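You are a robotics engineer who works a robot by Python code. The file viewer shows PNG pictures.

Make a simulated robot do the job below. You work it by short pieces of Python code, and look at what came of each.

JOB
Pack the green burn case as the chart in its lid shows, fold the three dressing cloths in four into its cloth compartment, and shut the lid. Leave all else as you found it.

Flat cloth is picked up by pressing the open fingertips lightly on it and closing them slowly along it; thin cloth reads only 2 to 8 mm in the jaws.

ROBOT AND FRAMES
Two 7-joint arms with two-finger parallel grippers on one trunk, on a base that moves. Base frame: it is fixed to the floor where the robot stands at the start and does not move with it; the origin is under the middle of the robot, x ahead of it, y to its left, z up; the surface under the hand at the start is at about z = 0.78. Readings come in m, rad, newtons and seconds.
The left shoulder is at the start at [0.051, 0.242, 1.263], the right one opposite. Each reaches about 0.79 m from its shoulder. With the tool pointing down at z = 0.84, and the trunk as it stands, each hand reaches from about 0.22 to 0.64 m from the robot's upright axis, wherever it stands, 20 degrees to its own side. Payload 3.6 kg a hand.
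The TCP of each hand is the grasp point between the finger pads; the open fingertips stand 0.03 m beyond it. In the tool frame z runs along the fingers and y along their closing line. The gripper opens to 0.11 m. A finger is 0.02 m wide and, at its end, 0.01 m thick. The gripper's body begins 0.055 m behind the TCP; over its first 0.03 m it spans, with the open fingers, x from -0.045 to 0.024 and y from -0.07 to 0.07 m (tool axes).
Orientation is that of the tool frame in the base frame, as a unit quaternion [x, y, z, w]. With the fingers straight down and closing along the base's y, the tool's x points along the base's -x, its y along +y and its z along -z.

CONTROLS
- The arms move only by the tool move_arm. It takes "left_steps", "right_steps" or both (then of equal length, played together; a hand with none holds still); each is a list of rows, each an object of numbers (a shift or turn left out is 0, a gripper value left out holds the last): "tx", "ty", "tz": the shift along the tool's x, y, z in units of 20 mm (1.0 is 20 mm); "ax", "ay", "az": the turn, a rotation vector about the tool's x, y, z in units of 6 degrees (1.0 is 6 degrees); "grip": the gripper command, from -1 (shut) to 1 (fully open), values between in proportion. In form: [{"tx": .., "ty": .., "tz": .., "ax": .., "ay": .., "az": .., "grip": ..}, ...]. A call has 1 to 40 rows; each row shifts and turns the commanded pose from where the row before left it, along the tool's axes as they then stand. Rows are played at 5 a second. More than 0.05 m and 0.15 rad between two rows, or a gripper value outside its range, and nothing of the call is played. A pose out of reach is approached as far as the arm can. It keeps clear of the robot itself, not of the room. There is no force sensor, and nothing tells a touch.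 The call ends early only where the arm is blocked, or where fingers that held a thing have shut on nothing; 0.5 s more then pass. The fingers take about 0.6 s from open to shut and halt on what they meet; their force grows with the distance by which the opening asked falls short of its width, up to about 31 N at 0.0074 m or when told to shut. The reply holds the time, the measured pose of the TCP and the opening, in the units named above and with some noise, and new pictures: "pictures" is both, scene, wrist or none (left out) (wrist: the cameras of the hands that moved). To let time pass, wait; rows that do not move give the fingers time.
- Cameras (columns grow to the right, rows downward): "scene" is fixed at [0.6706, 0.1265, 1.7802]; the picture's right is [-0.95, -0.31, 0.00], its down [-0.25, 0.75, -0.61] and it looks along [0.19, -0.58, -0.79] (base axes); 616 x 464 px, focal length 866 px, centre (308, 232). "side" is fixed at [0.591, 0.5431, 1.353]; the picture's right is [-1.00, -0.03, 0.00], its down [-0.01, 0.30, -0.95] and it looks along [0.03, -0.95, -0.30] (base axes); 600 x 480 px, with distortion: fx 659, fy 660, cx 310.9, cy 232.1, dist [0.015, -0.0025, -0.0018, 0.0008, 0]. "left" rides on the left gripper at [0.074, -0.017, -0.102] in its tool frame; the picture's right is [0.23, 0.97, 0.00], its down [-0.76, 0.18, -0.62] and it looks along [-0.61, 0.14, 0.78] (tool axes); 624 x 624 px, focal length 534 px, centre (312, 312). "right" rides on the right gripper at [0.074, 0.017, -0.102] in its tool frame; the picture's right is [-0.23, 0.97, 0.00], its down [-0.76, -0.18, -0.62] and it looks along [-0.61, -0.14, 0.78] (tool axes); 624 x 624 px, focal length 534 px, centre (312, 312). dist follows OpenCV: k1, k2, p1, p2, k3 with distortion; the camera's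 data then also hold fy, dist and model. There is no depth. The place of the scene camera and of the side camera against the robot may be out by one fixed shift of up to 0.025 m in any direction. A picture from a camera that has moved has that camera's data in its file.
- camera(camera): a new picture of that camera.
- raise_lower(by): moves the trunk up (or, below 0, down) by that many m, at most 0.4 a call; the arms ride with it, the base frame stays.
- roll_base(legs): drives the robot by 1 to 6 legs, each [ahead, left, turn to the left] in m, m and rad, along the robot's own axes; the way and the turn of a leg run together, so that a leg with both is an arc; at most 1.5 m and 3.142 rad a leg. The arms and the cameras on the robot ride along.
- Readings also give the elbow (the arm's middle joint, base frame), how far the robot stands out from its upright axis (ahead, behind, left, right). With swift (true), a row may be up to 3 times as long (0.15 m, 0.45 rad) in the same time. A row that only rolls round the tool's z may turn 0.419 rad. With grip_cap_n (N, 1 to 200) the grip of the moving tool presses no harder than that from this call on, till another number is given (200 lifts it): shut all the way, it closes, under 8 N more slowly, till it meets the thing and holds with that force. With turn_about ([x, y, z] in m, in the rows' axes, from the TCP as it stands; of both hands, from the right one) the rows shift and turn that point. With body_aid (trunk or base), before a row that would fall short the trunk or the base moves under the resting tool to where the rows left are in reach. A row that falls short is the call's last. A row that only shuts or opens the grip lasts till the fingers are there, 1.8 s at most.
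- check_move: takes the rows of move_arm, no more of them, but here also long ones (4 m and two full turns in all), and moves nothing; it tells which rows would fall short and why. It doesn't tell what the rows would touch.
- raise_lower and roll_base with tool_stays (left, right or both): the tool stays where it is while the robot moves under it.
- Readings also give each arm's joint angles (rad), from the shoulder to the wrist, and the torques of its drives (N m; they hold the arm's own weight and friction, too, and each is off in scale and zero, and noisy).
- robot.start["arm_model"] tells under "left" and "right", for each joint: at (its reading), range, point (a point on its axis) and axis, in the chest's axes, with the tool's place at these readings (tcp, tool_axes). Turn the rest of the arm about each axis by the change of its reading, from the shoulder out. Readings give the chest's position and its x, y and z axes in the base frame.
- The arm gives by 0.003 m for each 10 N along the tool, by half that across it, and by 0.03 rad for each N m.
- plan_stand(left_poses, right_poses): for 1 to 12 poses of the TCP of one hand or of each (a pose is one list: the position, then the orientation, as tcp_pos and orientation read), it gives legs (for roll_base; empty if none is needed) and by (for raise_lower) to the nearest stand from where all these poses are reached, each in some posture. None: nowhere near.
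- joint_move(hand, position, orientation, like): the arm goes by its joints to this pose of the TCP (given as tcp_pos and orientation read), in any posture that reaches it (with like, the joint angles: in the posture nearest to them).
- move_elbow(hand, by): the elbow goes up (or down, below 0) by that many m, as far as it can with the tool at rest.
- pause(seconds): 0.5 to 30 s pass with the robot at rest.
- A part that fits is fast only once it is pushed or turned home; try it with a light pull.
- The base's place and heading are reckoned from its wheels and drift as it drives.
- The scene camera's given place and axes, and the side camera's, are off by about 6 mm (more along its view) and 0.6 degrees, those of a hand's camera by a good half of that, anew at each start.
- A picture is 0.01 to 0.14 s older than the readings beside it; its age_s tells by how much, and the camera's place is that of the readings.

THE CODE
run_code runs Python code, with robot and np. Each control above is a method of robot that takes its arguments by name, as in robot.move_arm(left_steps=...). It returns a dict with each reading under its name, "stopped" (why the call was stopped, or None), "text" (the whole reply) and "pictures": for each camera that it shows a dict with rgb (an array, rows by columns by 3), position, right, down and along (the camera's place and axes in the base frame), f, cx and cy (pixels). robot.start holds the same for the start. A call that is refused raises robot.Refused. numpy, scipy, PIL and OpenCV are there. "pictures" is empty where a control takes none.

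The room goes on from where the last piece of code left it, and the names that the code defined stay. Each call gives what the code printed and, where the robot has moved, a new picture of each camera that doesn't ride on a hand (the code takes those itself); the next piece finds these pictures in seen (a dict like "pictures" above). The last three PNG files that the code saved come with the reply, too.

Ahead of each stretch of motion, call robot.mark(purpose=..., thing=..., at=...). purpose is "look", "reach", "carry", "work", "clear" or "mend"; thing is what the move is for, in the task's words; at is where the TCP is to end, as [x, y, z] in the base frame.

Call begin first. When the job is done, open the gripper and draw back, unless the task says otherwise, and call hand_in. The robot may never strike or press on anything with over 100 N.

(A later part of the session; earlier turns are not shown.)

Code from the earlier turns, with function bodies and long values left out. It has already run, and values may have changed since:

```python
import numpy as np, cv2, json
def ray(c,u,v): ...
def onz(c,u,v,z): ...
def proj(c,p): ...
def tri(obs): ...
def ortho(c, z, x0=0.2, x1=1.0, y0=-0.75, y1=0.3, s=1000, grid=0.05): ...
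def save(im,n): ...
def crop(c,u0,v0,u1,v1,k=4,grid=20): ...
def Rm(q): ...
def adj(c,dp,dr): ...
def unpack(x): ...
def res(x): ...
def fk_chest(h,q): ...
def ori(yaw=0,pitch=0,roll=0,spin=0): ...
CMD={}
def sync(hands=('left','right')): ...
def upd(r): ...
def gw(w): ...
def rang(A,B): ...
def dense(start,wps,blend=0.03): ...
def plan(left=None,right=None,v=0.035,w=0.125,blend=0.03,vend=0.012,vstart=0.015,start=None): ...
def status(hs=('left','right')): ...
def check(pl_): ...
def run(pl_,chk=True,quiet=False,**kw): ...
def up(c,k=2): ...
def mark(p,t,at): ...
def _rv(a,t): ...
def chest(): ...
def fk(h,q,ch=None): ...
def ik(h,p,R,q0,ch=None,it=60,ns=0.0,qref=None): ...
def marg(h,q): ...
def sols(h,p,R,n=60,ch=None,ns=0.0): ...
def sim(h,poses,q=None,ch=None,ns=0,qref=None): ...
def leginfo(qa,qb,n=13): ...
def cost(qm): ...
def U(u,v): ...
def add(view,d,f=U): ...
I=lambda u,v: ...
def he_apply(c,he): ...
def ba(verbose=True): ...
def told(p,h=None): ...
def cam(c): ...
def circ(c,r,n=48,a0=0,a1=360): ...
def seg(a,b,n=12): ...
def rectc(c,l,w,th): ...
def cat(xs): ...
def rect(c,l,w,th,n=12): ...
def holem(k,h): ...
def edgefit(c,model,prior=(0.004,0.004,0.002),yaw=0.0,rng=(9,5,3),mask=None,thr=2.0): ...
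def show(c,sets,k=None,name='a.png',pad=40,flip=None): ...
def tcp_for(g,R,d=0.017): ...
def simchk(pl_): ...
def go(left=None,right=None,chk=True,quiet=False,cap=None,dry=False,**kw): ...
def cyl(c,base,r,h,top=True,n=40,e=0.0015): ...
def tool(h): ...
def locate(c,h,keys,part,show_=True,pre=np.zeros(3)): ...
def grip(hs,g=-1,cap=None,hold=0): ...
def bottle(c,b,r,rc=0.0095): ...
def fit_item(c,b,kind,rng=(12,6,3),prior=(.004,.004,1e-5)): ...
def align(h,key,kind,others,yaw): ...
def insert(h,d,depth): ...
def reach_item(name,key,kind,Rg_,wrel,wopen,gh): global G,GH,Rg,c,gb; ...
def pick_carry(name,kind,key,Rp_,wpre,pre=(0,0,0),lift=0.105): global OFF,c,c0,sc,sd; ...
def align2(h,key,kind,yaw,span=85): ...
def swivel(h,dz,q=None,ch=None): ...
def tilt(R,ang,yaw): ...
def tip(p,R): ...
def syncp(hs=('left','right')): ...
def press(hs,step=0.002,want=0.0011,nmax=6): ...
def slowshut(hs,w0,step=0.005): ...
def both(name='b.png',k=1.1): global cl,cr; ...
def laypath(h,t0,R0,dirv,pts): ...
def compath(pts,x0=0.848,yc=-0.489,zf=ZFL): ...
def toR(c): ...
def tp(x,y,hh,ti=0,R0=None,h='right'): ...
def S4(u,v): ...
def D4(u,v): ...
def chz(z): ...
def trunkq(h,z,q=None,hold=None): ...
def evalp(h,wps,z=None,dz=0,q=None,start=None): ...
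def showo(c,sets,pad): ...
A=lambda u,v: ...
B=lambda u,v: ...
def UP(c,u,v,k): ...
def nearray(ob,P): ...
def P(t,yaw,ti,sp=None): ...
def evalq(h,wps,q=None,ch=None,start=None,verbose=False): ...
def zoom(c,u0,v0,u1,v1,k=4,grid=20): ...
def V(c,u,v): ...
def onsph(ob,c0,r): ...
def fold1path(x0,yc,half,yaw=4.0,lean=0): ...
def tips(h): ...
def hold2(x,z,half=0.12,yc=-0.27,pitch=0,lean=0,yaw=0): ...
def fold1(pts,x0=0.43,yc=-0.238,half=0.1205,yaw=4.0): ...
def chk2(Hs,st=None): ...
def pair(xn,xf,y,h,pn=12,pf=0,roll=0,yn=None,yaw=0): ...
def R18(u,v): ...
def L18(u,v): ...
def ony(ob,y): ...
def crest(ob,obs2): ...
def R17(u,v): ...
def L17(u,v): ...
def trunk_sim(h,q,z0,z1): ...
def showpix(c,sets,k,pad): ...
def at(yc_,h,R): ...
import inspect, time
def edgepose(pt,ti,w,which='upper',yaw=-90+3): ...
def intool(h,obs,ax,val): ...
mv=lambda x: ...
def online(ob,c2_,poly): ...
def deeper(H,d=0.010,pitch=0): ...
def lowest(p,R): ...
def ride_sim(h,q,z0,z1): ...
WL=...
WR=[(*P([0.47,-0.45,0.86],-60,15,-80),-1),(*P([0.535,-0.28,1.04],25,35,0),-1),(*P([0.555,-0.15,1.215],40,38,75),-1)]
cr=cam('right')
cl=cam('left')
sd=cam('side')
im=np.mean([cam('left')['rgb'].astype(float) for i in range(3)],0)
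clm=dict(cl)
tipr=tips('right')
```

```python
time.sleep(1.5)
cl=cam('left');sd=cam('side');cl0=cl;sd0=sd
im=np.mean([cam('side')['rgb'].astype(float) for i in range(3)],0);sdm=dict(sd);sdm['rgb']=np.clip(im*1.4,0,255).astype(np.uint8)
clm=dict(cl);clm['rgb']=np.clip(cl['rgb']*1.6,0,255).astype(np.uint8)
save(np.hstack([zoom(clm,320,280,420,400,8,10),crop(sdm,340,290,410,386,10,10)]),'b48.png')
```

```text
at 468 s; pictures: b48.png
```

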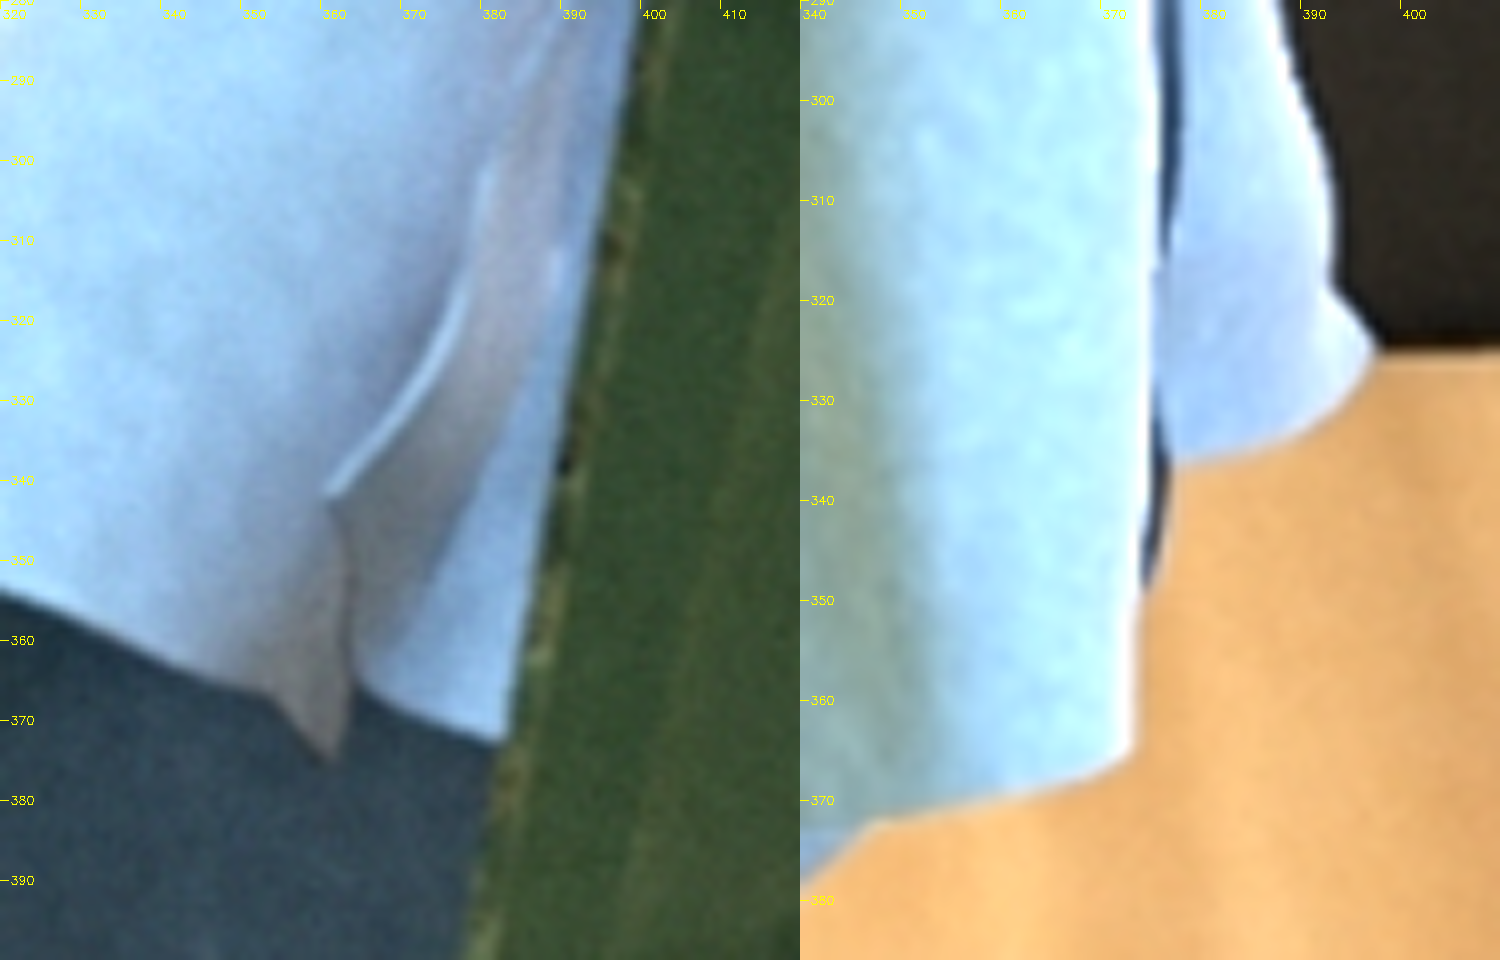

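```python
print('lip corner',tri([V(cl,360.5,341.5),(sd,374.3,349)]))
print('lip base',tri([V(cl,365,366),(sd,377,336)]),tri([V(cl,382,372),(sd,382,336)]))
edge=[(sd,373,365),(sd,368,368),(sd,358,370.5),(sd,346,372.5),(sd,325,375)]
for uv in ((353,366),(340,361),(320,354),(300,351),(361,375)): print(uv,crest(V(cl,*uv),edge))
hem=[(sd,374.3,349),(sd,377,338),(sd,375,328),(sd,378,305),(sd,378,290),(sd,380,260)]
for uv in ((370,331),(378,315),(381,300),(390,280)): print('hem',uv,crest(V(cl,*uv),hem))
print(cl['position'],tips('left'))
```

```text
lip corner (array([ 0.5494, -0.0828,  1.0128]), [0.0018, 0.0018])
lip base (array([ 0.5503, -0.1007,  1.0104]), [0.0114, 0.0114]) (array([ 0.5441, -0.1062,  1.0085]), [0.0107, 0.0107])
(353, 366) (array([ 0.5492, -0.0775,  0.9988]), 0.0009)
(340, 361) (array([ 0.5514, -0.0714,  1.0004]), 0.0)
(320, 354) (array([ 0.557 , -0.0636,  1.0016]), 0.0)
(300, 351) (array([ 0.5656, -0.0596,  1.0013]), 0.0)
(361, 375) (array([ 0.5487, -0.0837,  0.9956]), 0.0011)
hem (370, 331) (array([ 0.5477, -0.0842,  1.017 ]), 0.0001)
hem (378, 315) (array([ 0.5459, -0.0856,  1.025 ]), 0.0001)
hem (381, 300) (array([ 0.5471, -0.0875,  1.0328]), 0.0)
hem (390, 280) (array([ 0.5471, -0.0917,  1.0437]), 0.0)
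[0.3991 0.1133 0.9879] [0.5002 0.0004 0.9854]
at 468 s; pictures: none, as the robot has not moved
```

```python
for uv in ((383,200),(381,240),(379,280)): print(uv,[ony((sd,*uv),y).round(3) for y in (-0.10,-0.13)])
WL=[(*P([0.535,-0.05,1.105],-85,62),gw(0.026))]
evalq('left',WL)
mark('reach','corner of the blue dressing cloth',[0.545,-0.075,1.025])
go(left=WL,v=0.03)
cl=cam('left');cl1=cl;cr=cam('right');sd=cam('side')
save(np.hstack([np.clip(zoom(cl,150,190,480,624,2.6,20).astype(float)*1.4,0,255).astype(np.uint8),zoom(cr,100,190,430,624,2.6,20)]),'b49.png')
```

```text
(383, 200) [array([ 0.543, -0.1  ,  1.177]), array([ 0.541, -0.13 ,  1.169])]
(381, 240) [array([ 0.544, -0.1  ,  1.133]), array([ 0.542, -0.13 ,  1.123])]
(379, 280) [array([ 0.545, -0.1  ,  1.088]), array([ 0.542, -0.13 ,  1.076])]
left err 0.0001 elbow min [0.222 0.351 1.136] end [0.318 0.351 1.182] wrist ymin 0.144 marg [1.64 1.25 1.49 0.37 0.7  1.88 2.43] q [ 1.    0.85 -1.05  1.88  2.17 -0.98 -0.57]
 sim left n 6 err 0.0001 elbow ymin 0.35 zmin 1.137 wrist ymin 0.144 margin [1.64 1.25 1.49 0.37 0.7  1.88 2.43] q [ 1.    0.85 -1.05  1.88  2.17 -0.98 -0.57]
left tcp [0.5332, -0.0238, 1.12] err [ 0.5 -0.2  0.9] rot 0.4 w 0.0258 elbow [0.316, 0.348, 1.1749] q [0.967, 0.836, -1.005, 1.876, 2.155, -1.009, -0.548]
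t 469.2 chest [0.1077, -0.1082, 1.3047] [0.998, -0.0017, -0.0631] base [0.0853, -0.108, -0.004] out [0.5, 0.33, 0.53, 0.38]
at 469 s; pictures: scene, side, b49.png
```

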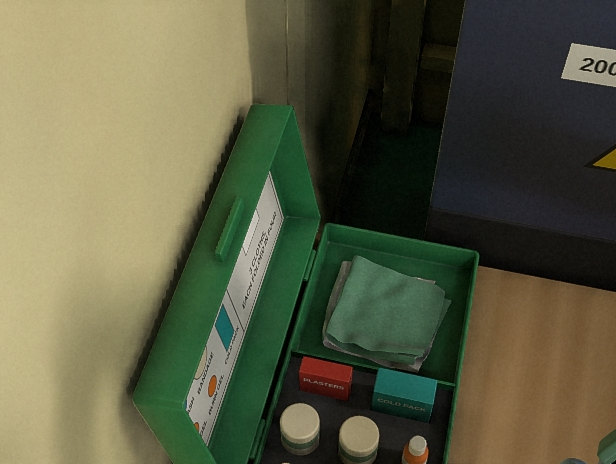

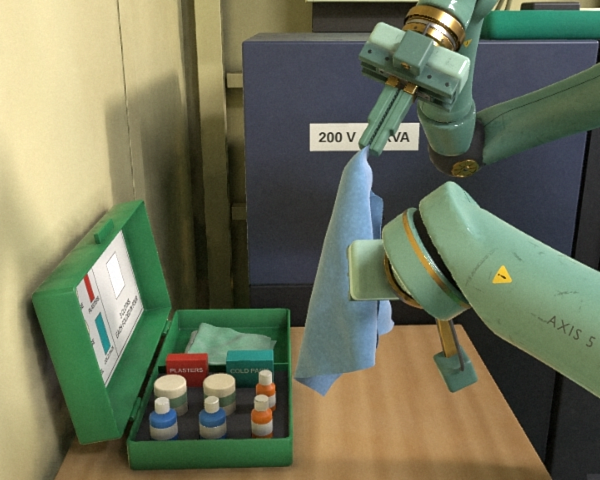

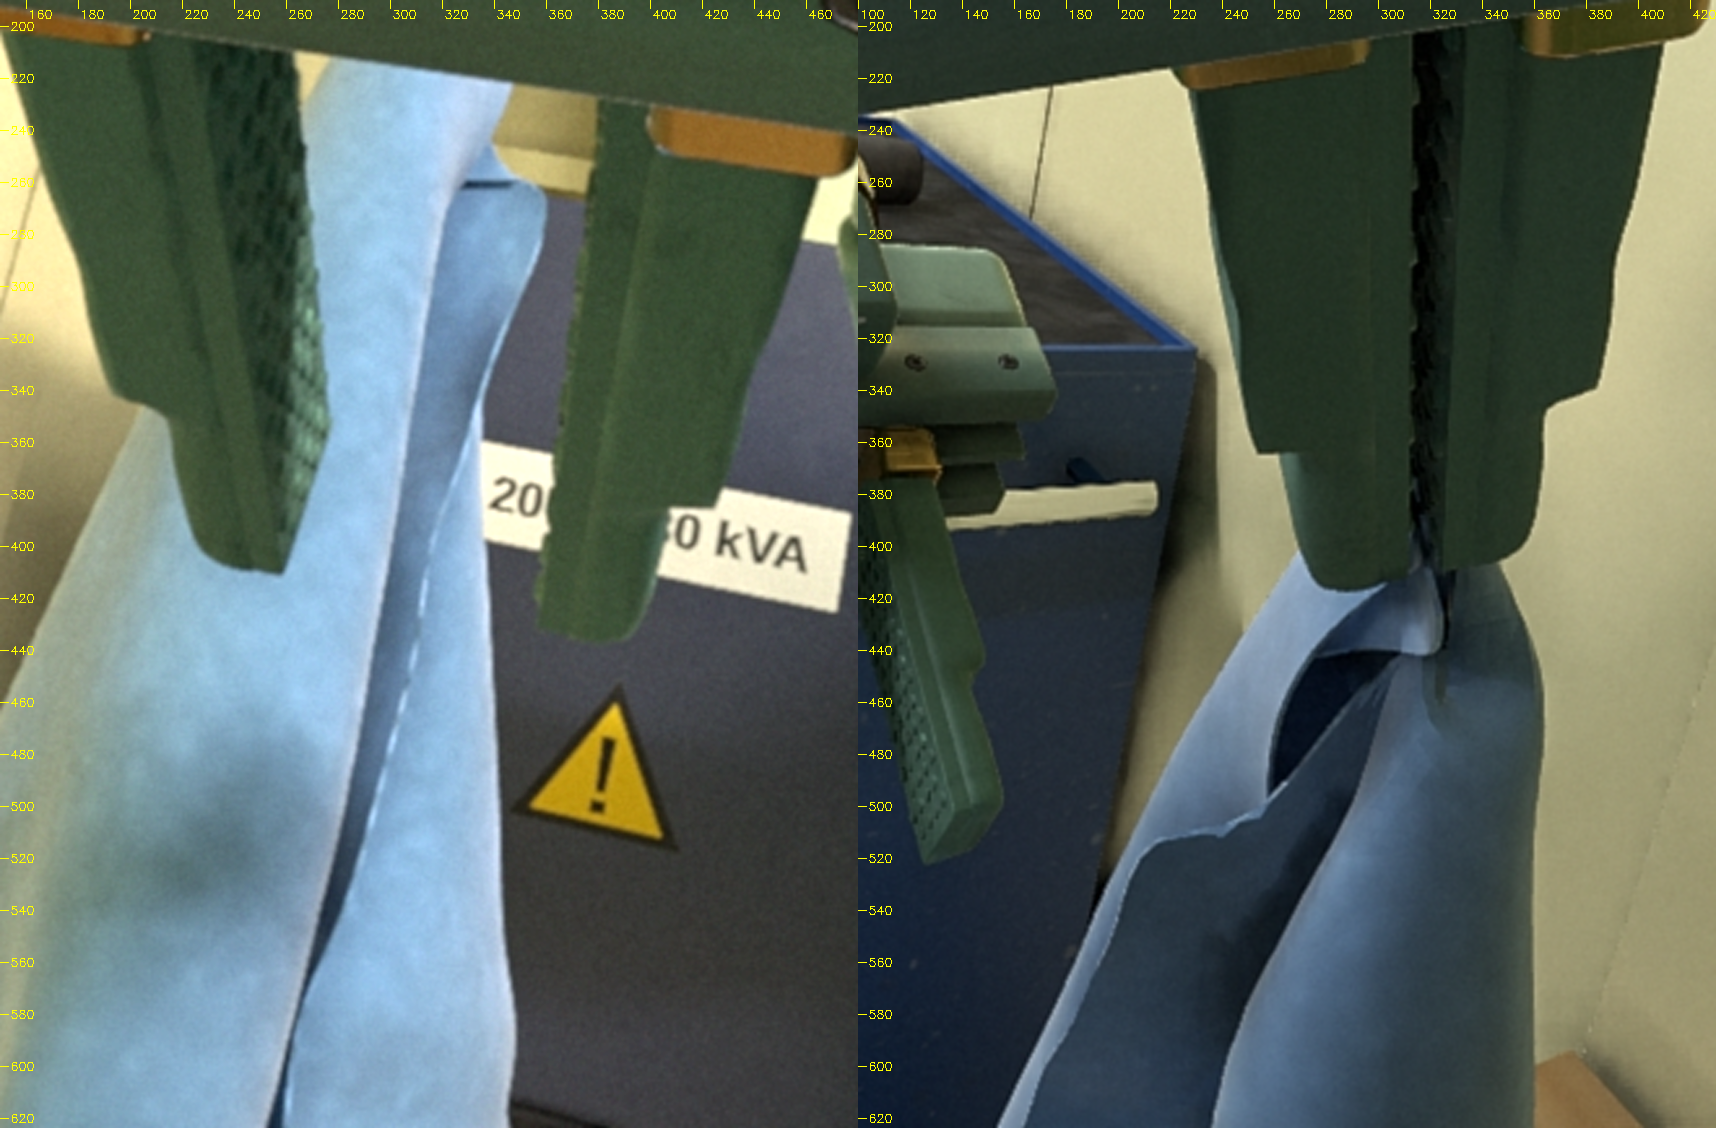

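```python
hemR=[V(cr,257,498),V(cr,240,510),V(cr,215,513),V(cr,205,525),V(cr,197,552),V(cr,178,590),V(cr,160,622)]
hemL0=[V(cl0,405,240),V(cl0,390,280),V(cl0,381,300),V(cl0,378,315)]
for uv in ((348,260),(359,268),(355,292),(345,315),(335,345),(322,385),(312,420),(303,465),(290,510),(266,580)):
    print(uv,crest(V(cl,*uv),hemR),crest(V(cl,*uv),hemL0))
nearR=[V(cr,268,402),V(cr,235,450),V(cr,200,520),V(cr,178,575),V(cr,155,622)]
for uv in ((328,260),(315,300),(303,380),(285,480)): print('near',uv,crest(V(cl,*uv),nearR))
```

```text
(348, 260) (array([ 0.5502, -0.144 ,  1.173 ]), 0.0) (array([ 0.545 , -0.0933,  1.1117]), 0.0452)
(359, 268) (array([ 0.5438, -0.1412,  1.169 ]), 0.0) (array([ 0.5406, -0.0886,  1.1089]), 0.0444)
(355, 292) (array([ 0.5422, -0.1333,  1.1556]), 0.0) (array([ 0.5462, -0.104 ,  1.109 ]), 0.0401)
(345, 315) (array([ 0.544 , -0.1289,  1.1438]), 0.0001) (array([ 0.5535, -0.1202,  1.1085]), 0.0352)
(335, 345) (array([ 0.5447, -0.123 ,  1.1293]), 0.0) (array([ 0.5584, -0.1312,  1.1043]), 0.0286)
(322, 385) (array([ 0.5454, -0.1157,  1.1114]), 0.0) (array([ 0.5601, -0.1336,  1.0954]), 0.0201)
(312, 420) (array([ 0.5456, -0.1098,  1.0972]), 0.0001) (array([ 0.5575, -0.1267,  1.0863]), 0.0134)
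(303, 465) (array([ 0.5467, -0.1008,  1.0823]), 0.0031) (array([ 0.5506, -0.111 ,  1.0749]), 0.0067)
(290, 510) (array([ 0.5489, -0.0909,  1.069 ]), 0.0062) (array([ 0.5446, -0.0952,  1.0652]), 0.0005)
(266, 580) (array([ 0.5525, -0.0769,  1.051 ]), 0.0097) (array([ 0.5466, -0.0907,  1.0427]), 0.0001)
near (328, 260) (array([ 0.5538, -0.1179,  1.1642]), 0.0)
near (315, 300) (array([ 0.5541, -0.1104,  1.1445]), 0.0)
near (303, 380) (array([ 0.5512, -0.1048,  1.1116]), 0.0002)
near (285, 480) (array([ 0.5491, -0.0939,  1.0759]), 0.0015)
at 469 s; pictures: none, as the robot has not moved
```

```python
RL_=P([0,0,0],-87,62)[1];w=0.026
padpt=np.array([0.5485,-0.130,1.150])
side_=RL_[:,1]*np.sign(RL_[0,1])   # towards +x
midL=padpt-side_*w/2
pre=midL-0.036*RL_[:,2]
go(left=[(tip(pre,RL_),RL_,gw(w))],v=0.03)
cl=cam('left');cl2=cl
p,R=tool('left');sets=[]
for adv in (0.018,0.036,0.056):
    sets.append(np.array([p+R@np.array([x,s*w/2,0.03+adv]) for s in (1,-1) for x in np.arange(-0.01,0.011,0.002)]))
show(cl,sets,k=5,name='a50.png',pad=70);
```

```text
sim left n 4 err 0.0 elbow ymin 0.321 zmin 1.179 wrist ymin 0.095 margin [1.82 1.12 1.51 0.62 0.72 1.81 2.5 ] q [ 1.15  0.72 -1.05  1.89  2.12 -1.05 -0.33]
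left tcp [0.5334, -0.0721, 1.181] err [0.9 0.4 0. ] rot 0.4 w 0.0258 elbow [0.3569, 0.32, 1.1999] q [1.148, 0.721, -1.047, 1.887, 2.115, -1.056, -0.319]
t 470.6 chest [0.1076, -0.1081, 1.3047] [0.998, -0.0017, -0.0631] base [0.0853, -0.108, -0.004] out [0.5, 0.33, 0.5, 0.38]
at 471 s; pictures: scene, side, a50.png
```

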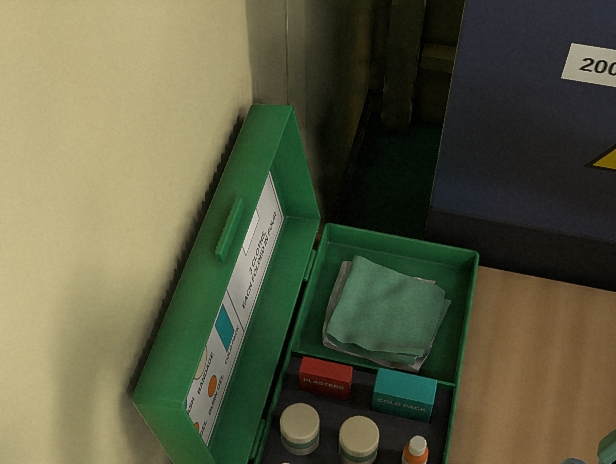

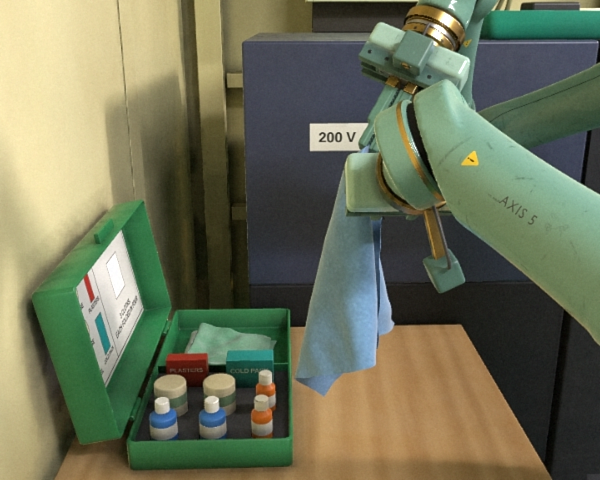

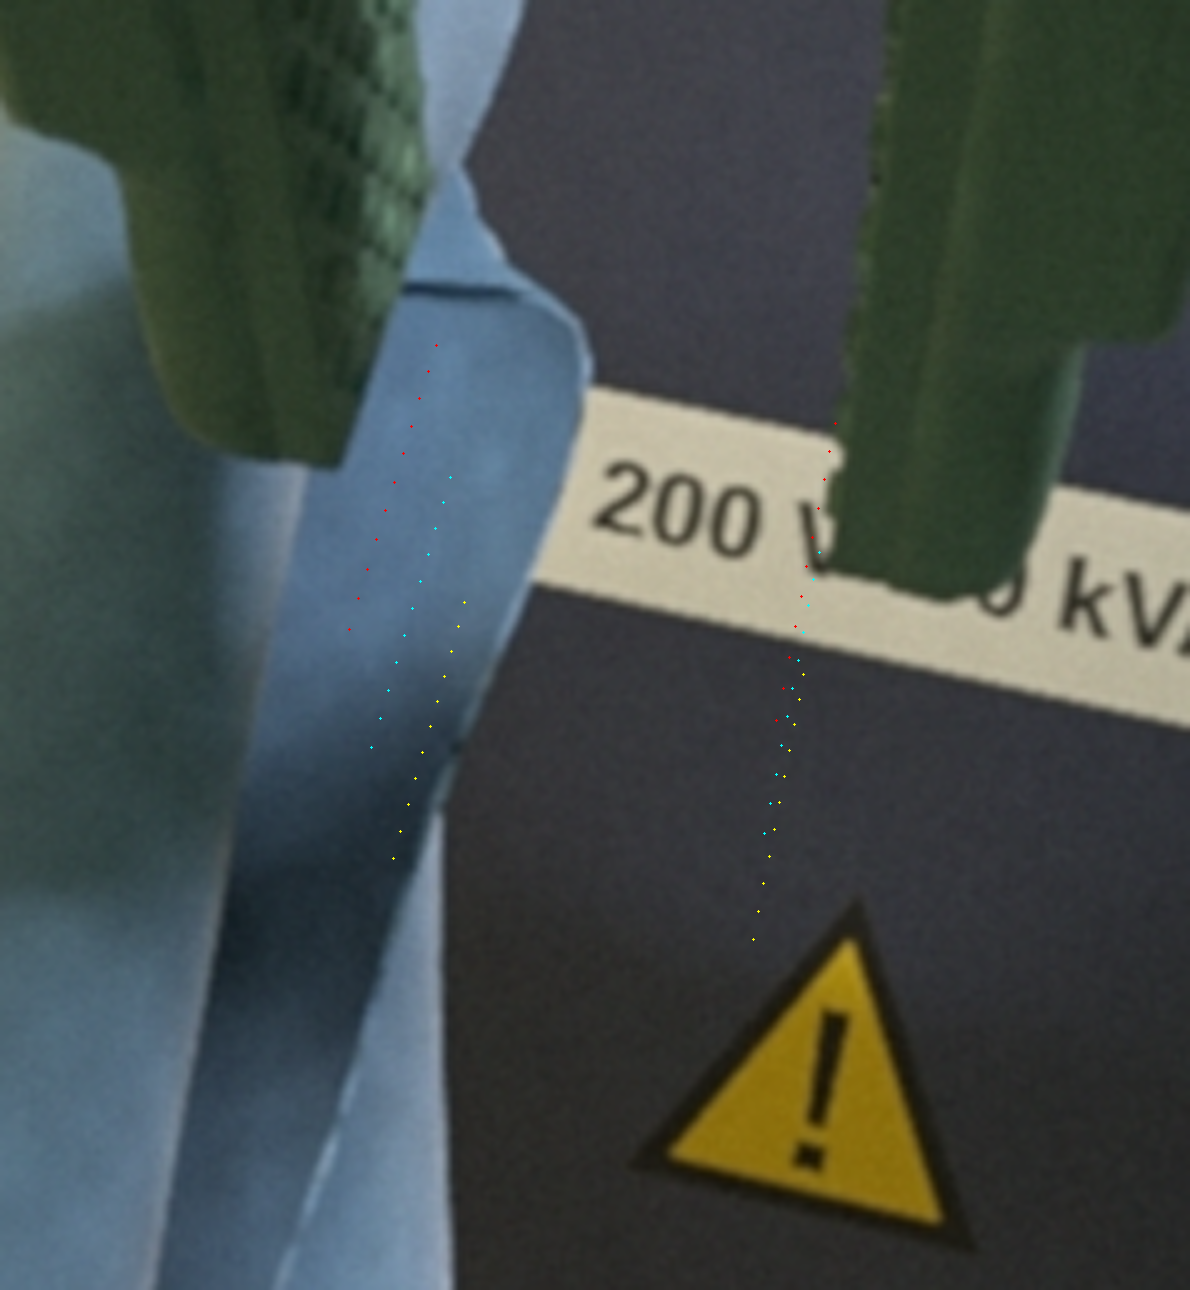

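```python
R=RL_;xm=midL[0]
t1=midL+0.011*R[:,2];t2=np.array([xm+0.001,-0.133,1.10])
Cb=np.array([0.549,-0.083,1.013])
tf=Cb+0.021*R[:,2]-0.011*R[:,0];tf[0]=xm+0.001
t3=tf+np.array([0,-0.005,0.014])
print(t1.round(3),t2,t3.round(3))
go(left=[(tip(t_,R),R,gw(w)) for t_ in (t1,t2,t3)],v=0.018,blend=0.012)
cl=cam('left');cl3=cl;sd=cam('side');save(np.clip(zoom(cl,160,190,460,624,2.6,20).astype(float)*1.4,0,255).astype(np.uint8),'b51.png')
```

```text
[ 0.536 -0.14   1.145] [ 0.5365 -0.133   1.1   ] [ 0.537 -0.112  1.027]
 sim left n 10 err 0.0 elbow ymin 0.291 zmin 1.128 wrist ymin 0.056 margin [1.83 1.01 1.47 0.64 0.79 1.83 2.34] q [ 0.87  0.63 -1.08  1.71  2.   -0.94 -0.67]
left tcp [0.5358, -0.0854, 1.0421] err [ 0.7 -0.2  1.2] rot 0.4 w 0.0258 elbow [0.33, 0.2949, 1.128] q [0.867, 0.625, -1.07, 1.714, 1.997, -0.944, -0.648]
t 473.1 chest [0.1076, -0.1082, 1.3047] [0.998, -0.0018, -0.0631] base [0.0853, -0.108, -0.004] out [0.5, 0.33, 0.48, 0.38]
at 474 s; pictures: scene, side, b51.png
```

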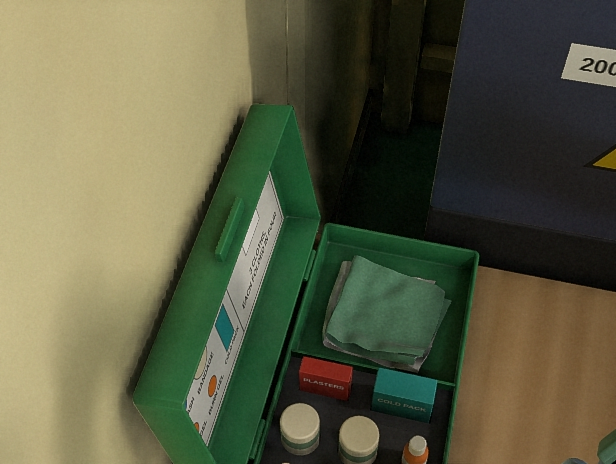

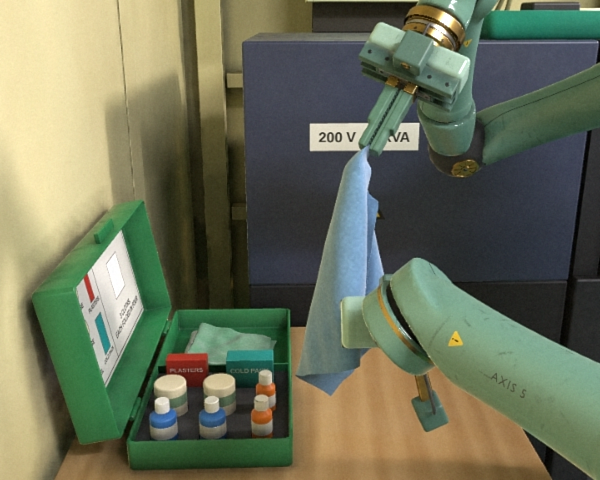

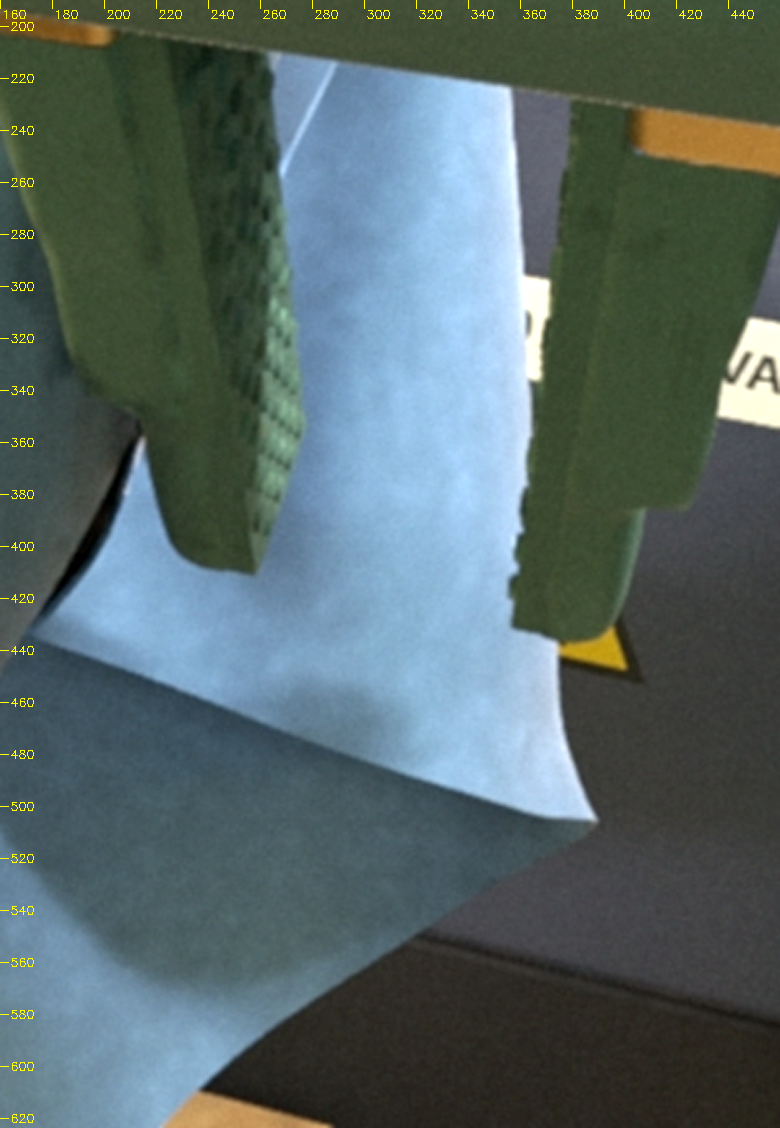

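```python
cl=cam('left');cr=cam('right');sd=cam('side')
save(np.hstack([np.clip(zoom(cl,0,170,450,624,2.2,20).astype(float)*1.5,0,255).astype(np.uint8),zoom(cr,50,170,430,624,2.2,20)]),'b52.png');save(crop(sd,280,130,420,410,k=3),'a52.png')
```

```text
at 474 s; pictures: b52.png, a52.png
```

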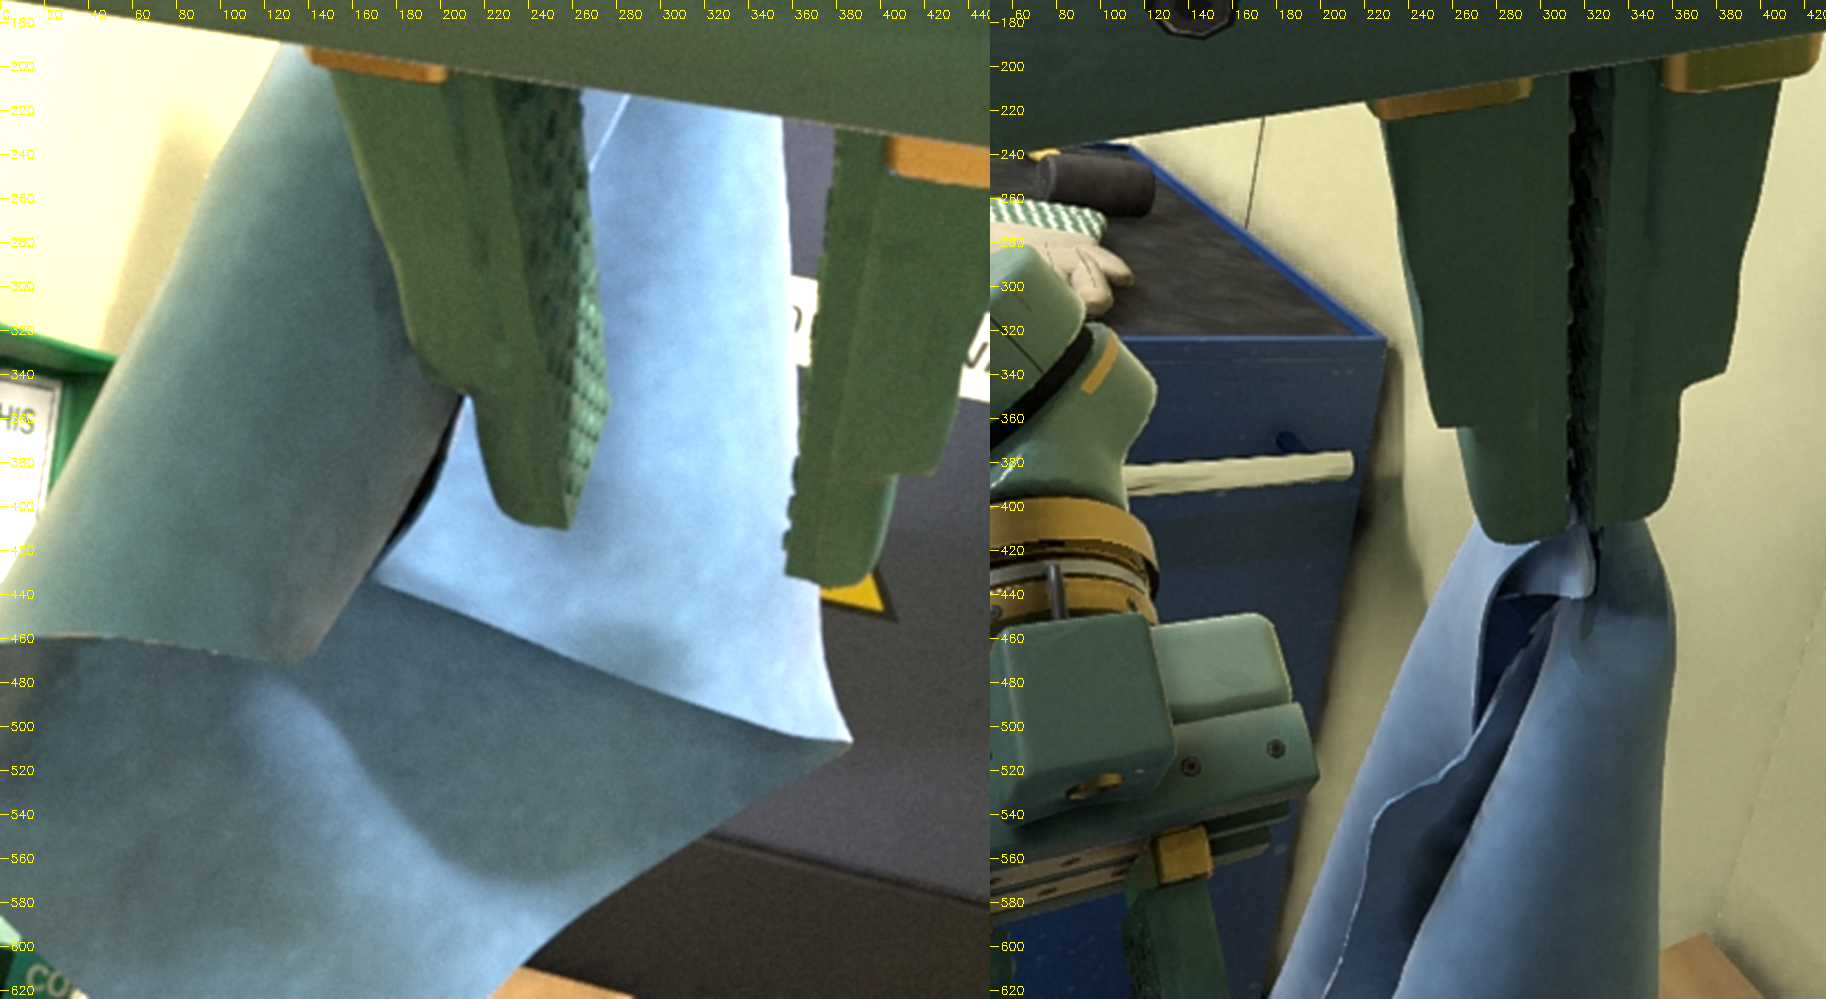

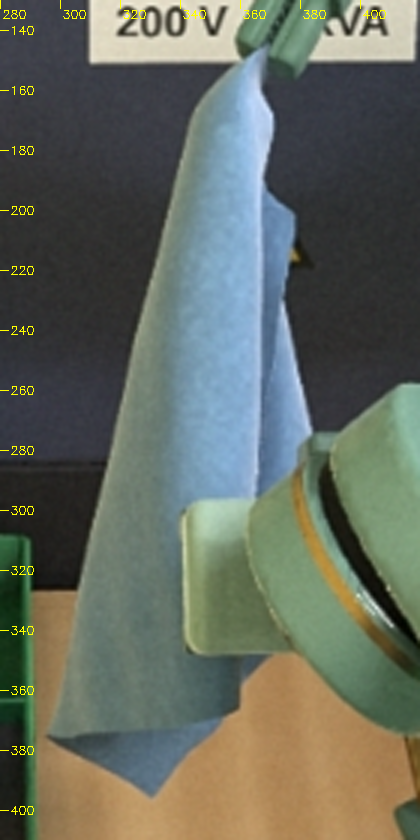

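```python
WR=[(*P([0.545,-0.16,1.215],80,36,50),-1)]
WL=[(*P([0.525,-0.06,1.02],-82,62),gw(0.03)),(*P([0.505,0.0,1.0],-70,62),gw(0.035))]
evalq('right',WR);evalq('left',WL)
mark('mend','blue dressing cloth',WL[-1][0])
go(left=WL,right=[(tip(tips('right'),CMD['right'][1]),CMD['right'][1],-1)]+WR,v=0.03)
upd(robot.pause(seconds=1.0))
cl=cam('left');cr=cam('right');sd=cam('side')
save(np.hstack([zoom(cl,0,150,624,624,1.6,50),zoom(cr,100,150,524,624,1.6,50)]),'b53.png');save(crop(sd,280,130,480,460,k=3),'a53.png')
```

```text
right err 0.0 elbow min [ 0.4   -0.452  1.178] end [ 0.4   -0.452  1.189] wrist ymin -0.287 marg [1.81 0.71 1.93 0.47 0.66 0.47 1.91] q [ 1.15  0.38 -0.59  1.84  2.21 -2.24  1.1 ]
left err 0.0 elbow min [0.235 0.308 1.128] end [0.235 0.384 1.149] wrist ymin 0.097 marg [1.73 1.07 1.51 0.51 0.87 1.94 2.33] q [ 0.58  1.   -0.97  2.    1.8  -0.6  -0.63]
 sim left n 8 err 0.0 elbow ymin 0.308 zmin 1.128 wrist ymin 0.097 margin [1.73 1.08 1.51 0.51 0.87 1.94 2.33] q [ 0.58  1.   -0.97  2.    1.8  -0.6  -0.63]
 sim right n 8 err 0.0 elbow ymin -0.452 zmin 1.172 wrist ymin -0.287 margin [1.81 0.69 1.92 0.43 0.66 0.44 1.91] q [ 1.15  0.38 -0.59  1.84  2.21 -2.24  1.1 ]
left tcp [0.4963, 0.0249, 1.0149] err [0.4 0.  0.8] rot 0.2 w 0.035 elbow [0.2369, 0.385, 1.1521] q [0.599, 1.012, -0.991, 2.007, 1.799, -0.583, -0.625]
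right tcp [0.5434, -0.1764, 1.2411] err [1.5 1.  1.8] rot 0.2 w 0.0019 elbow [0.401, -0.4529, 1.193] q [1.169, 0.387, -0.6, 1.833, 2.208, -2.227, 1.096]
t 475.6 chest [0.1077, -0.1082, 1.3047] [0.998, -0.0018, -0.0631] base [0.0853, -0.108, -0.004] out [0.51, 0.33, 0.57, 0.42]
at 477 s; pictures: scene, side, b53.png, a53.png
```

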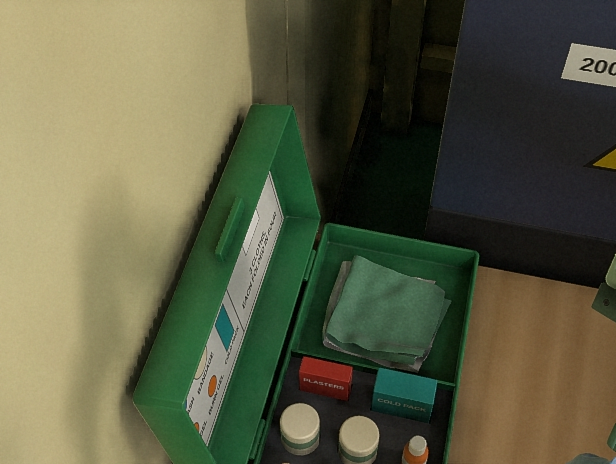

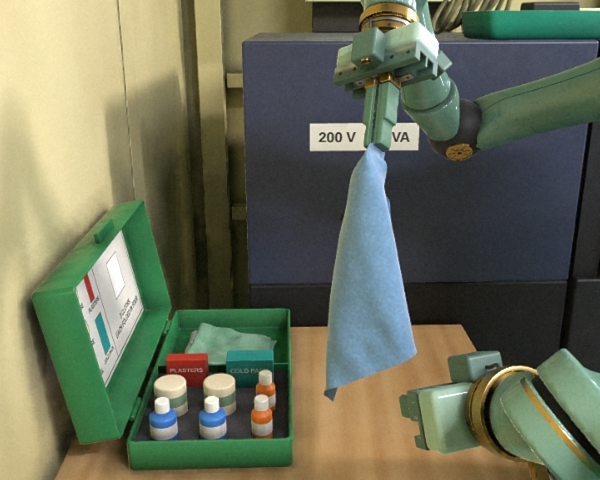

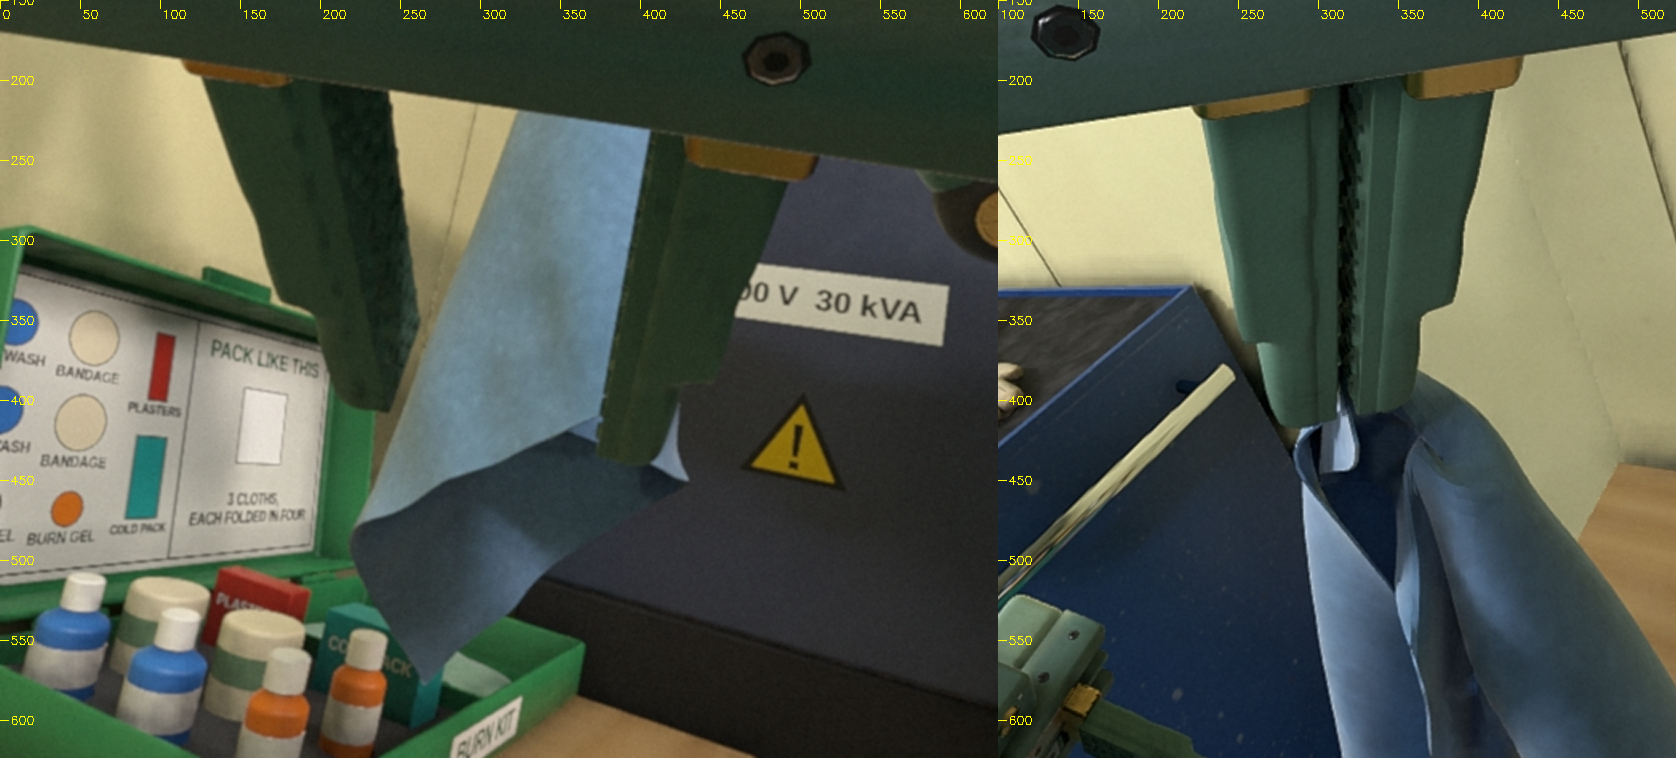

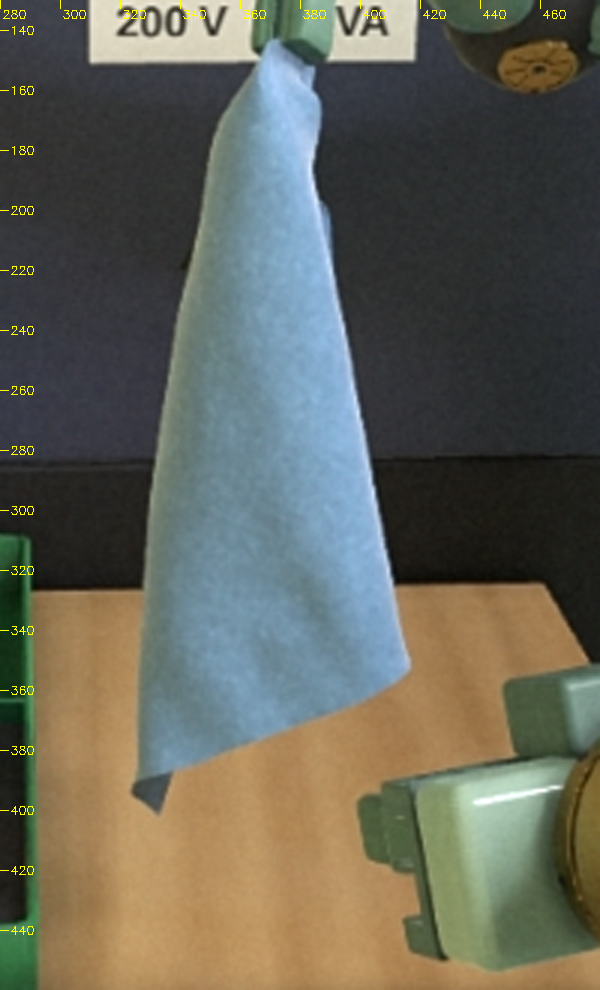

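```python
mark('look','corner of the blue dressing cloth',CMD['left'][0])
grip('left',gw(0.07))
cl=cam('left');cl4=cl;cr=cam('right');sd=cam('side');sd4=sd
save(np.hstack([np.clip(zoom(cl,200,220,480,600,2.8,20).astype(float)*1.5,0,255).astype(np.uint8),np.clip(zoom(cr,240,244,520,624,2.8,20).astype(float)*1.5,0,255).astype(np.uint8)]),'b54.png')
for d in (-60,-90,-120):
    evalq('right',[P([0.56,-0.15,1.215],80+d/2,36,50+d/2),P([0.58,-0.14,1.215],80+d,36,50+d)])
```

```text
grip [0.0699] t 477.3 None
right err 0.0 elbow min [ 0.399 -0.454  1.19 ] end [ 0.423 -0.431  1.246] wrist ymin -0.281 marg [1.58 0.74 1.57 0.51 0.74 0.59 0.69] q [ 1.39  0.34 -0.99  1.97  1.75 -2.27  2.31]
right err 0.0024 elbow min [ 0.399 -0.457  1.19 ] end [ 0.432 -0.403  1.35 ] wrist ymin -0.281 marg [1.2  0.66 1.13 0.47 0.74 0.48 0.02] q [ 1.77  0.26 -1.43  1.84  1.92 -2.25  2.98]
right err 0.0053 elbow min [ 0.339 -0.458  1.19 ] end [ 0.339 -0.274  1.521] wrist ymin -0.282 marg [0.47 0.23 0.27 0.45 0.45 0.48 0.02] q [ 2.49 -0.18 -2.3   1.56  2.41 -1.46  2.98]
at 477 s; pictures: scene, side, b54.png
```

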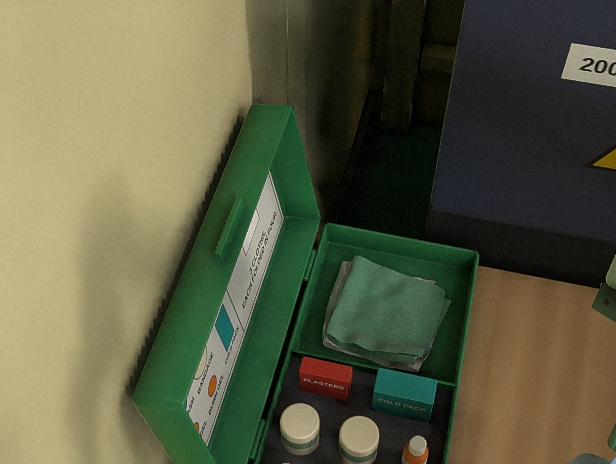

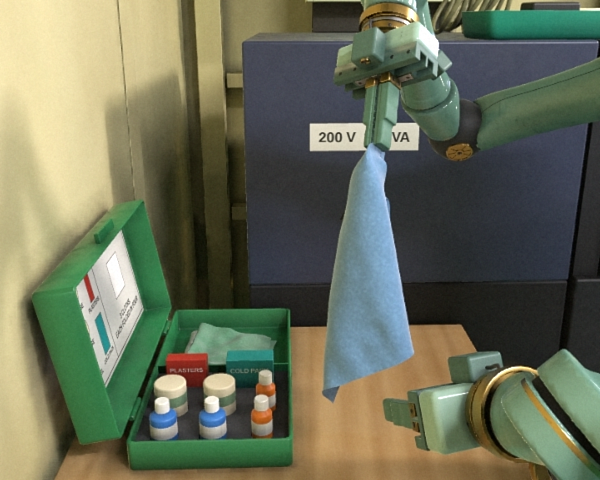

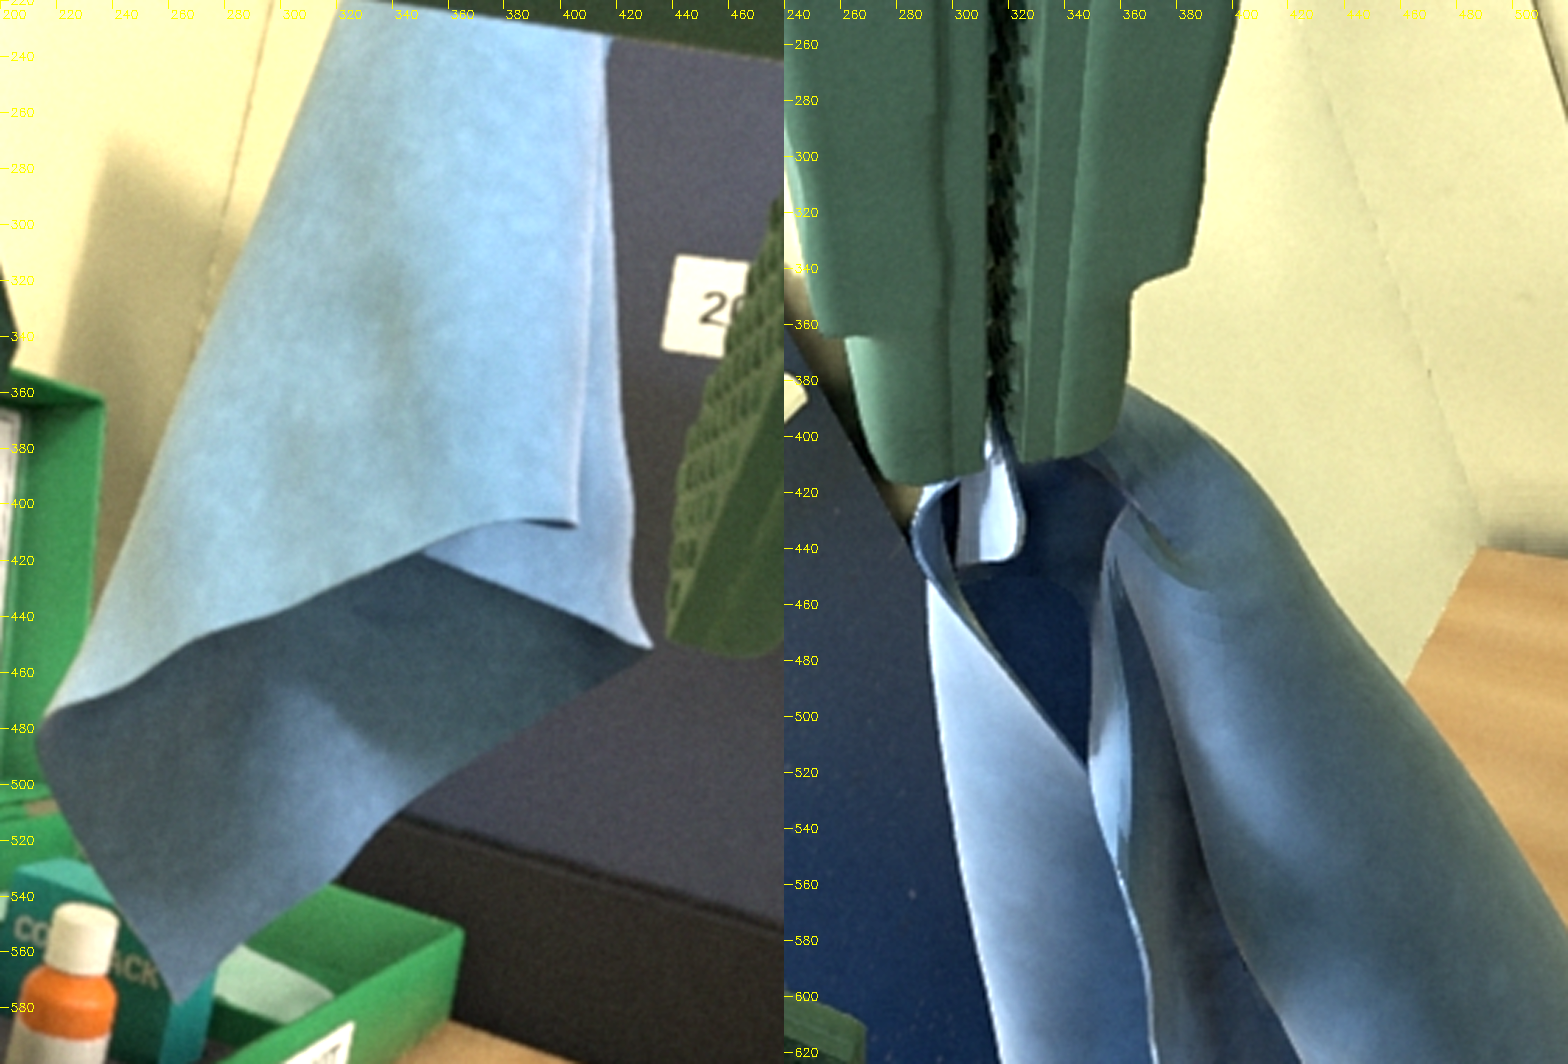

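```python
cl=cam('left');cr=cam('right');sd=cam('side')
sdm=dict(sd);sdm['rgb']=np.clip(sd['rgb']*1.4,0,255).astype(np.uint8)
save(np.hstack([np.clip(zoom(cl,330,370,450,470,7,10).astype(float)*1.5,0,255).astype(np.uint8),crop(sdm,315,320,425,420,7,10)]),'b55.png')
print('roll',tri([V(cl,406,407),(sd,413,353)]),'bend+x',tri([V(cl,213,482),(sd,323,394)]),'bottom',tri([V(cl,263,578),(sd,333,402)]))
print('far bend',[onsph(V(cl,433,451),tips('right'),r_)[1] for r_ in (0.23,0.24)])
hemR=[V(cr,348,518),V(cr,360,555),V(cr,370,590),V(cr,372,622)]
rollR=[V(cr,292,470),V(cr,300,540),V(cr,316,622)]
for uv in ((416,245),(412,290),(409,330)): print(uv,crest(V(cl,*uv),hemR),crest(V(cl,*uv),rollR))
```

```text
roll (array([ 0.5054, -0.0935,  1.0043]), [0.0006, 0.0006]) bend+x (array([ 0.6034, -0.1017,  0.9474]), [0.0012, 0.0012]) bottom (array([ 0.5929, -0.1618,  0.8952]), [0.0029, 0.0029])
far bend [array([ 0.507 , -0.1587,  0.9854]), array([ 0.5189, -0.2081,  0.9834])]
(416, 245) (array([ 0.5339, -0.1368,  1.098 ]), 0.0066) (array([ 0.5249, -0.1077,  1.0886]), 0.0076)
(412, 290) (array([ 0.5349, -0.1247,  1.0738]), 0.0144) (array([ 0.5249, -0.0939,  1.0661]), 0.0147)
(409, 330) (array([ 0.5354, -0.1139,  1.0538]), 0.0209) (array([ 0.5246, -0.0818,  1.0477]), 0.0203)
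at 477 s; pictures: b55.png
```

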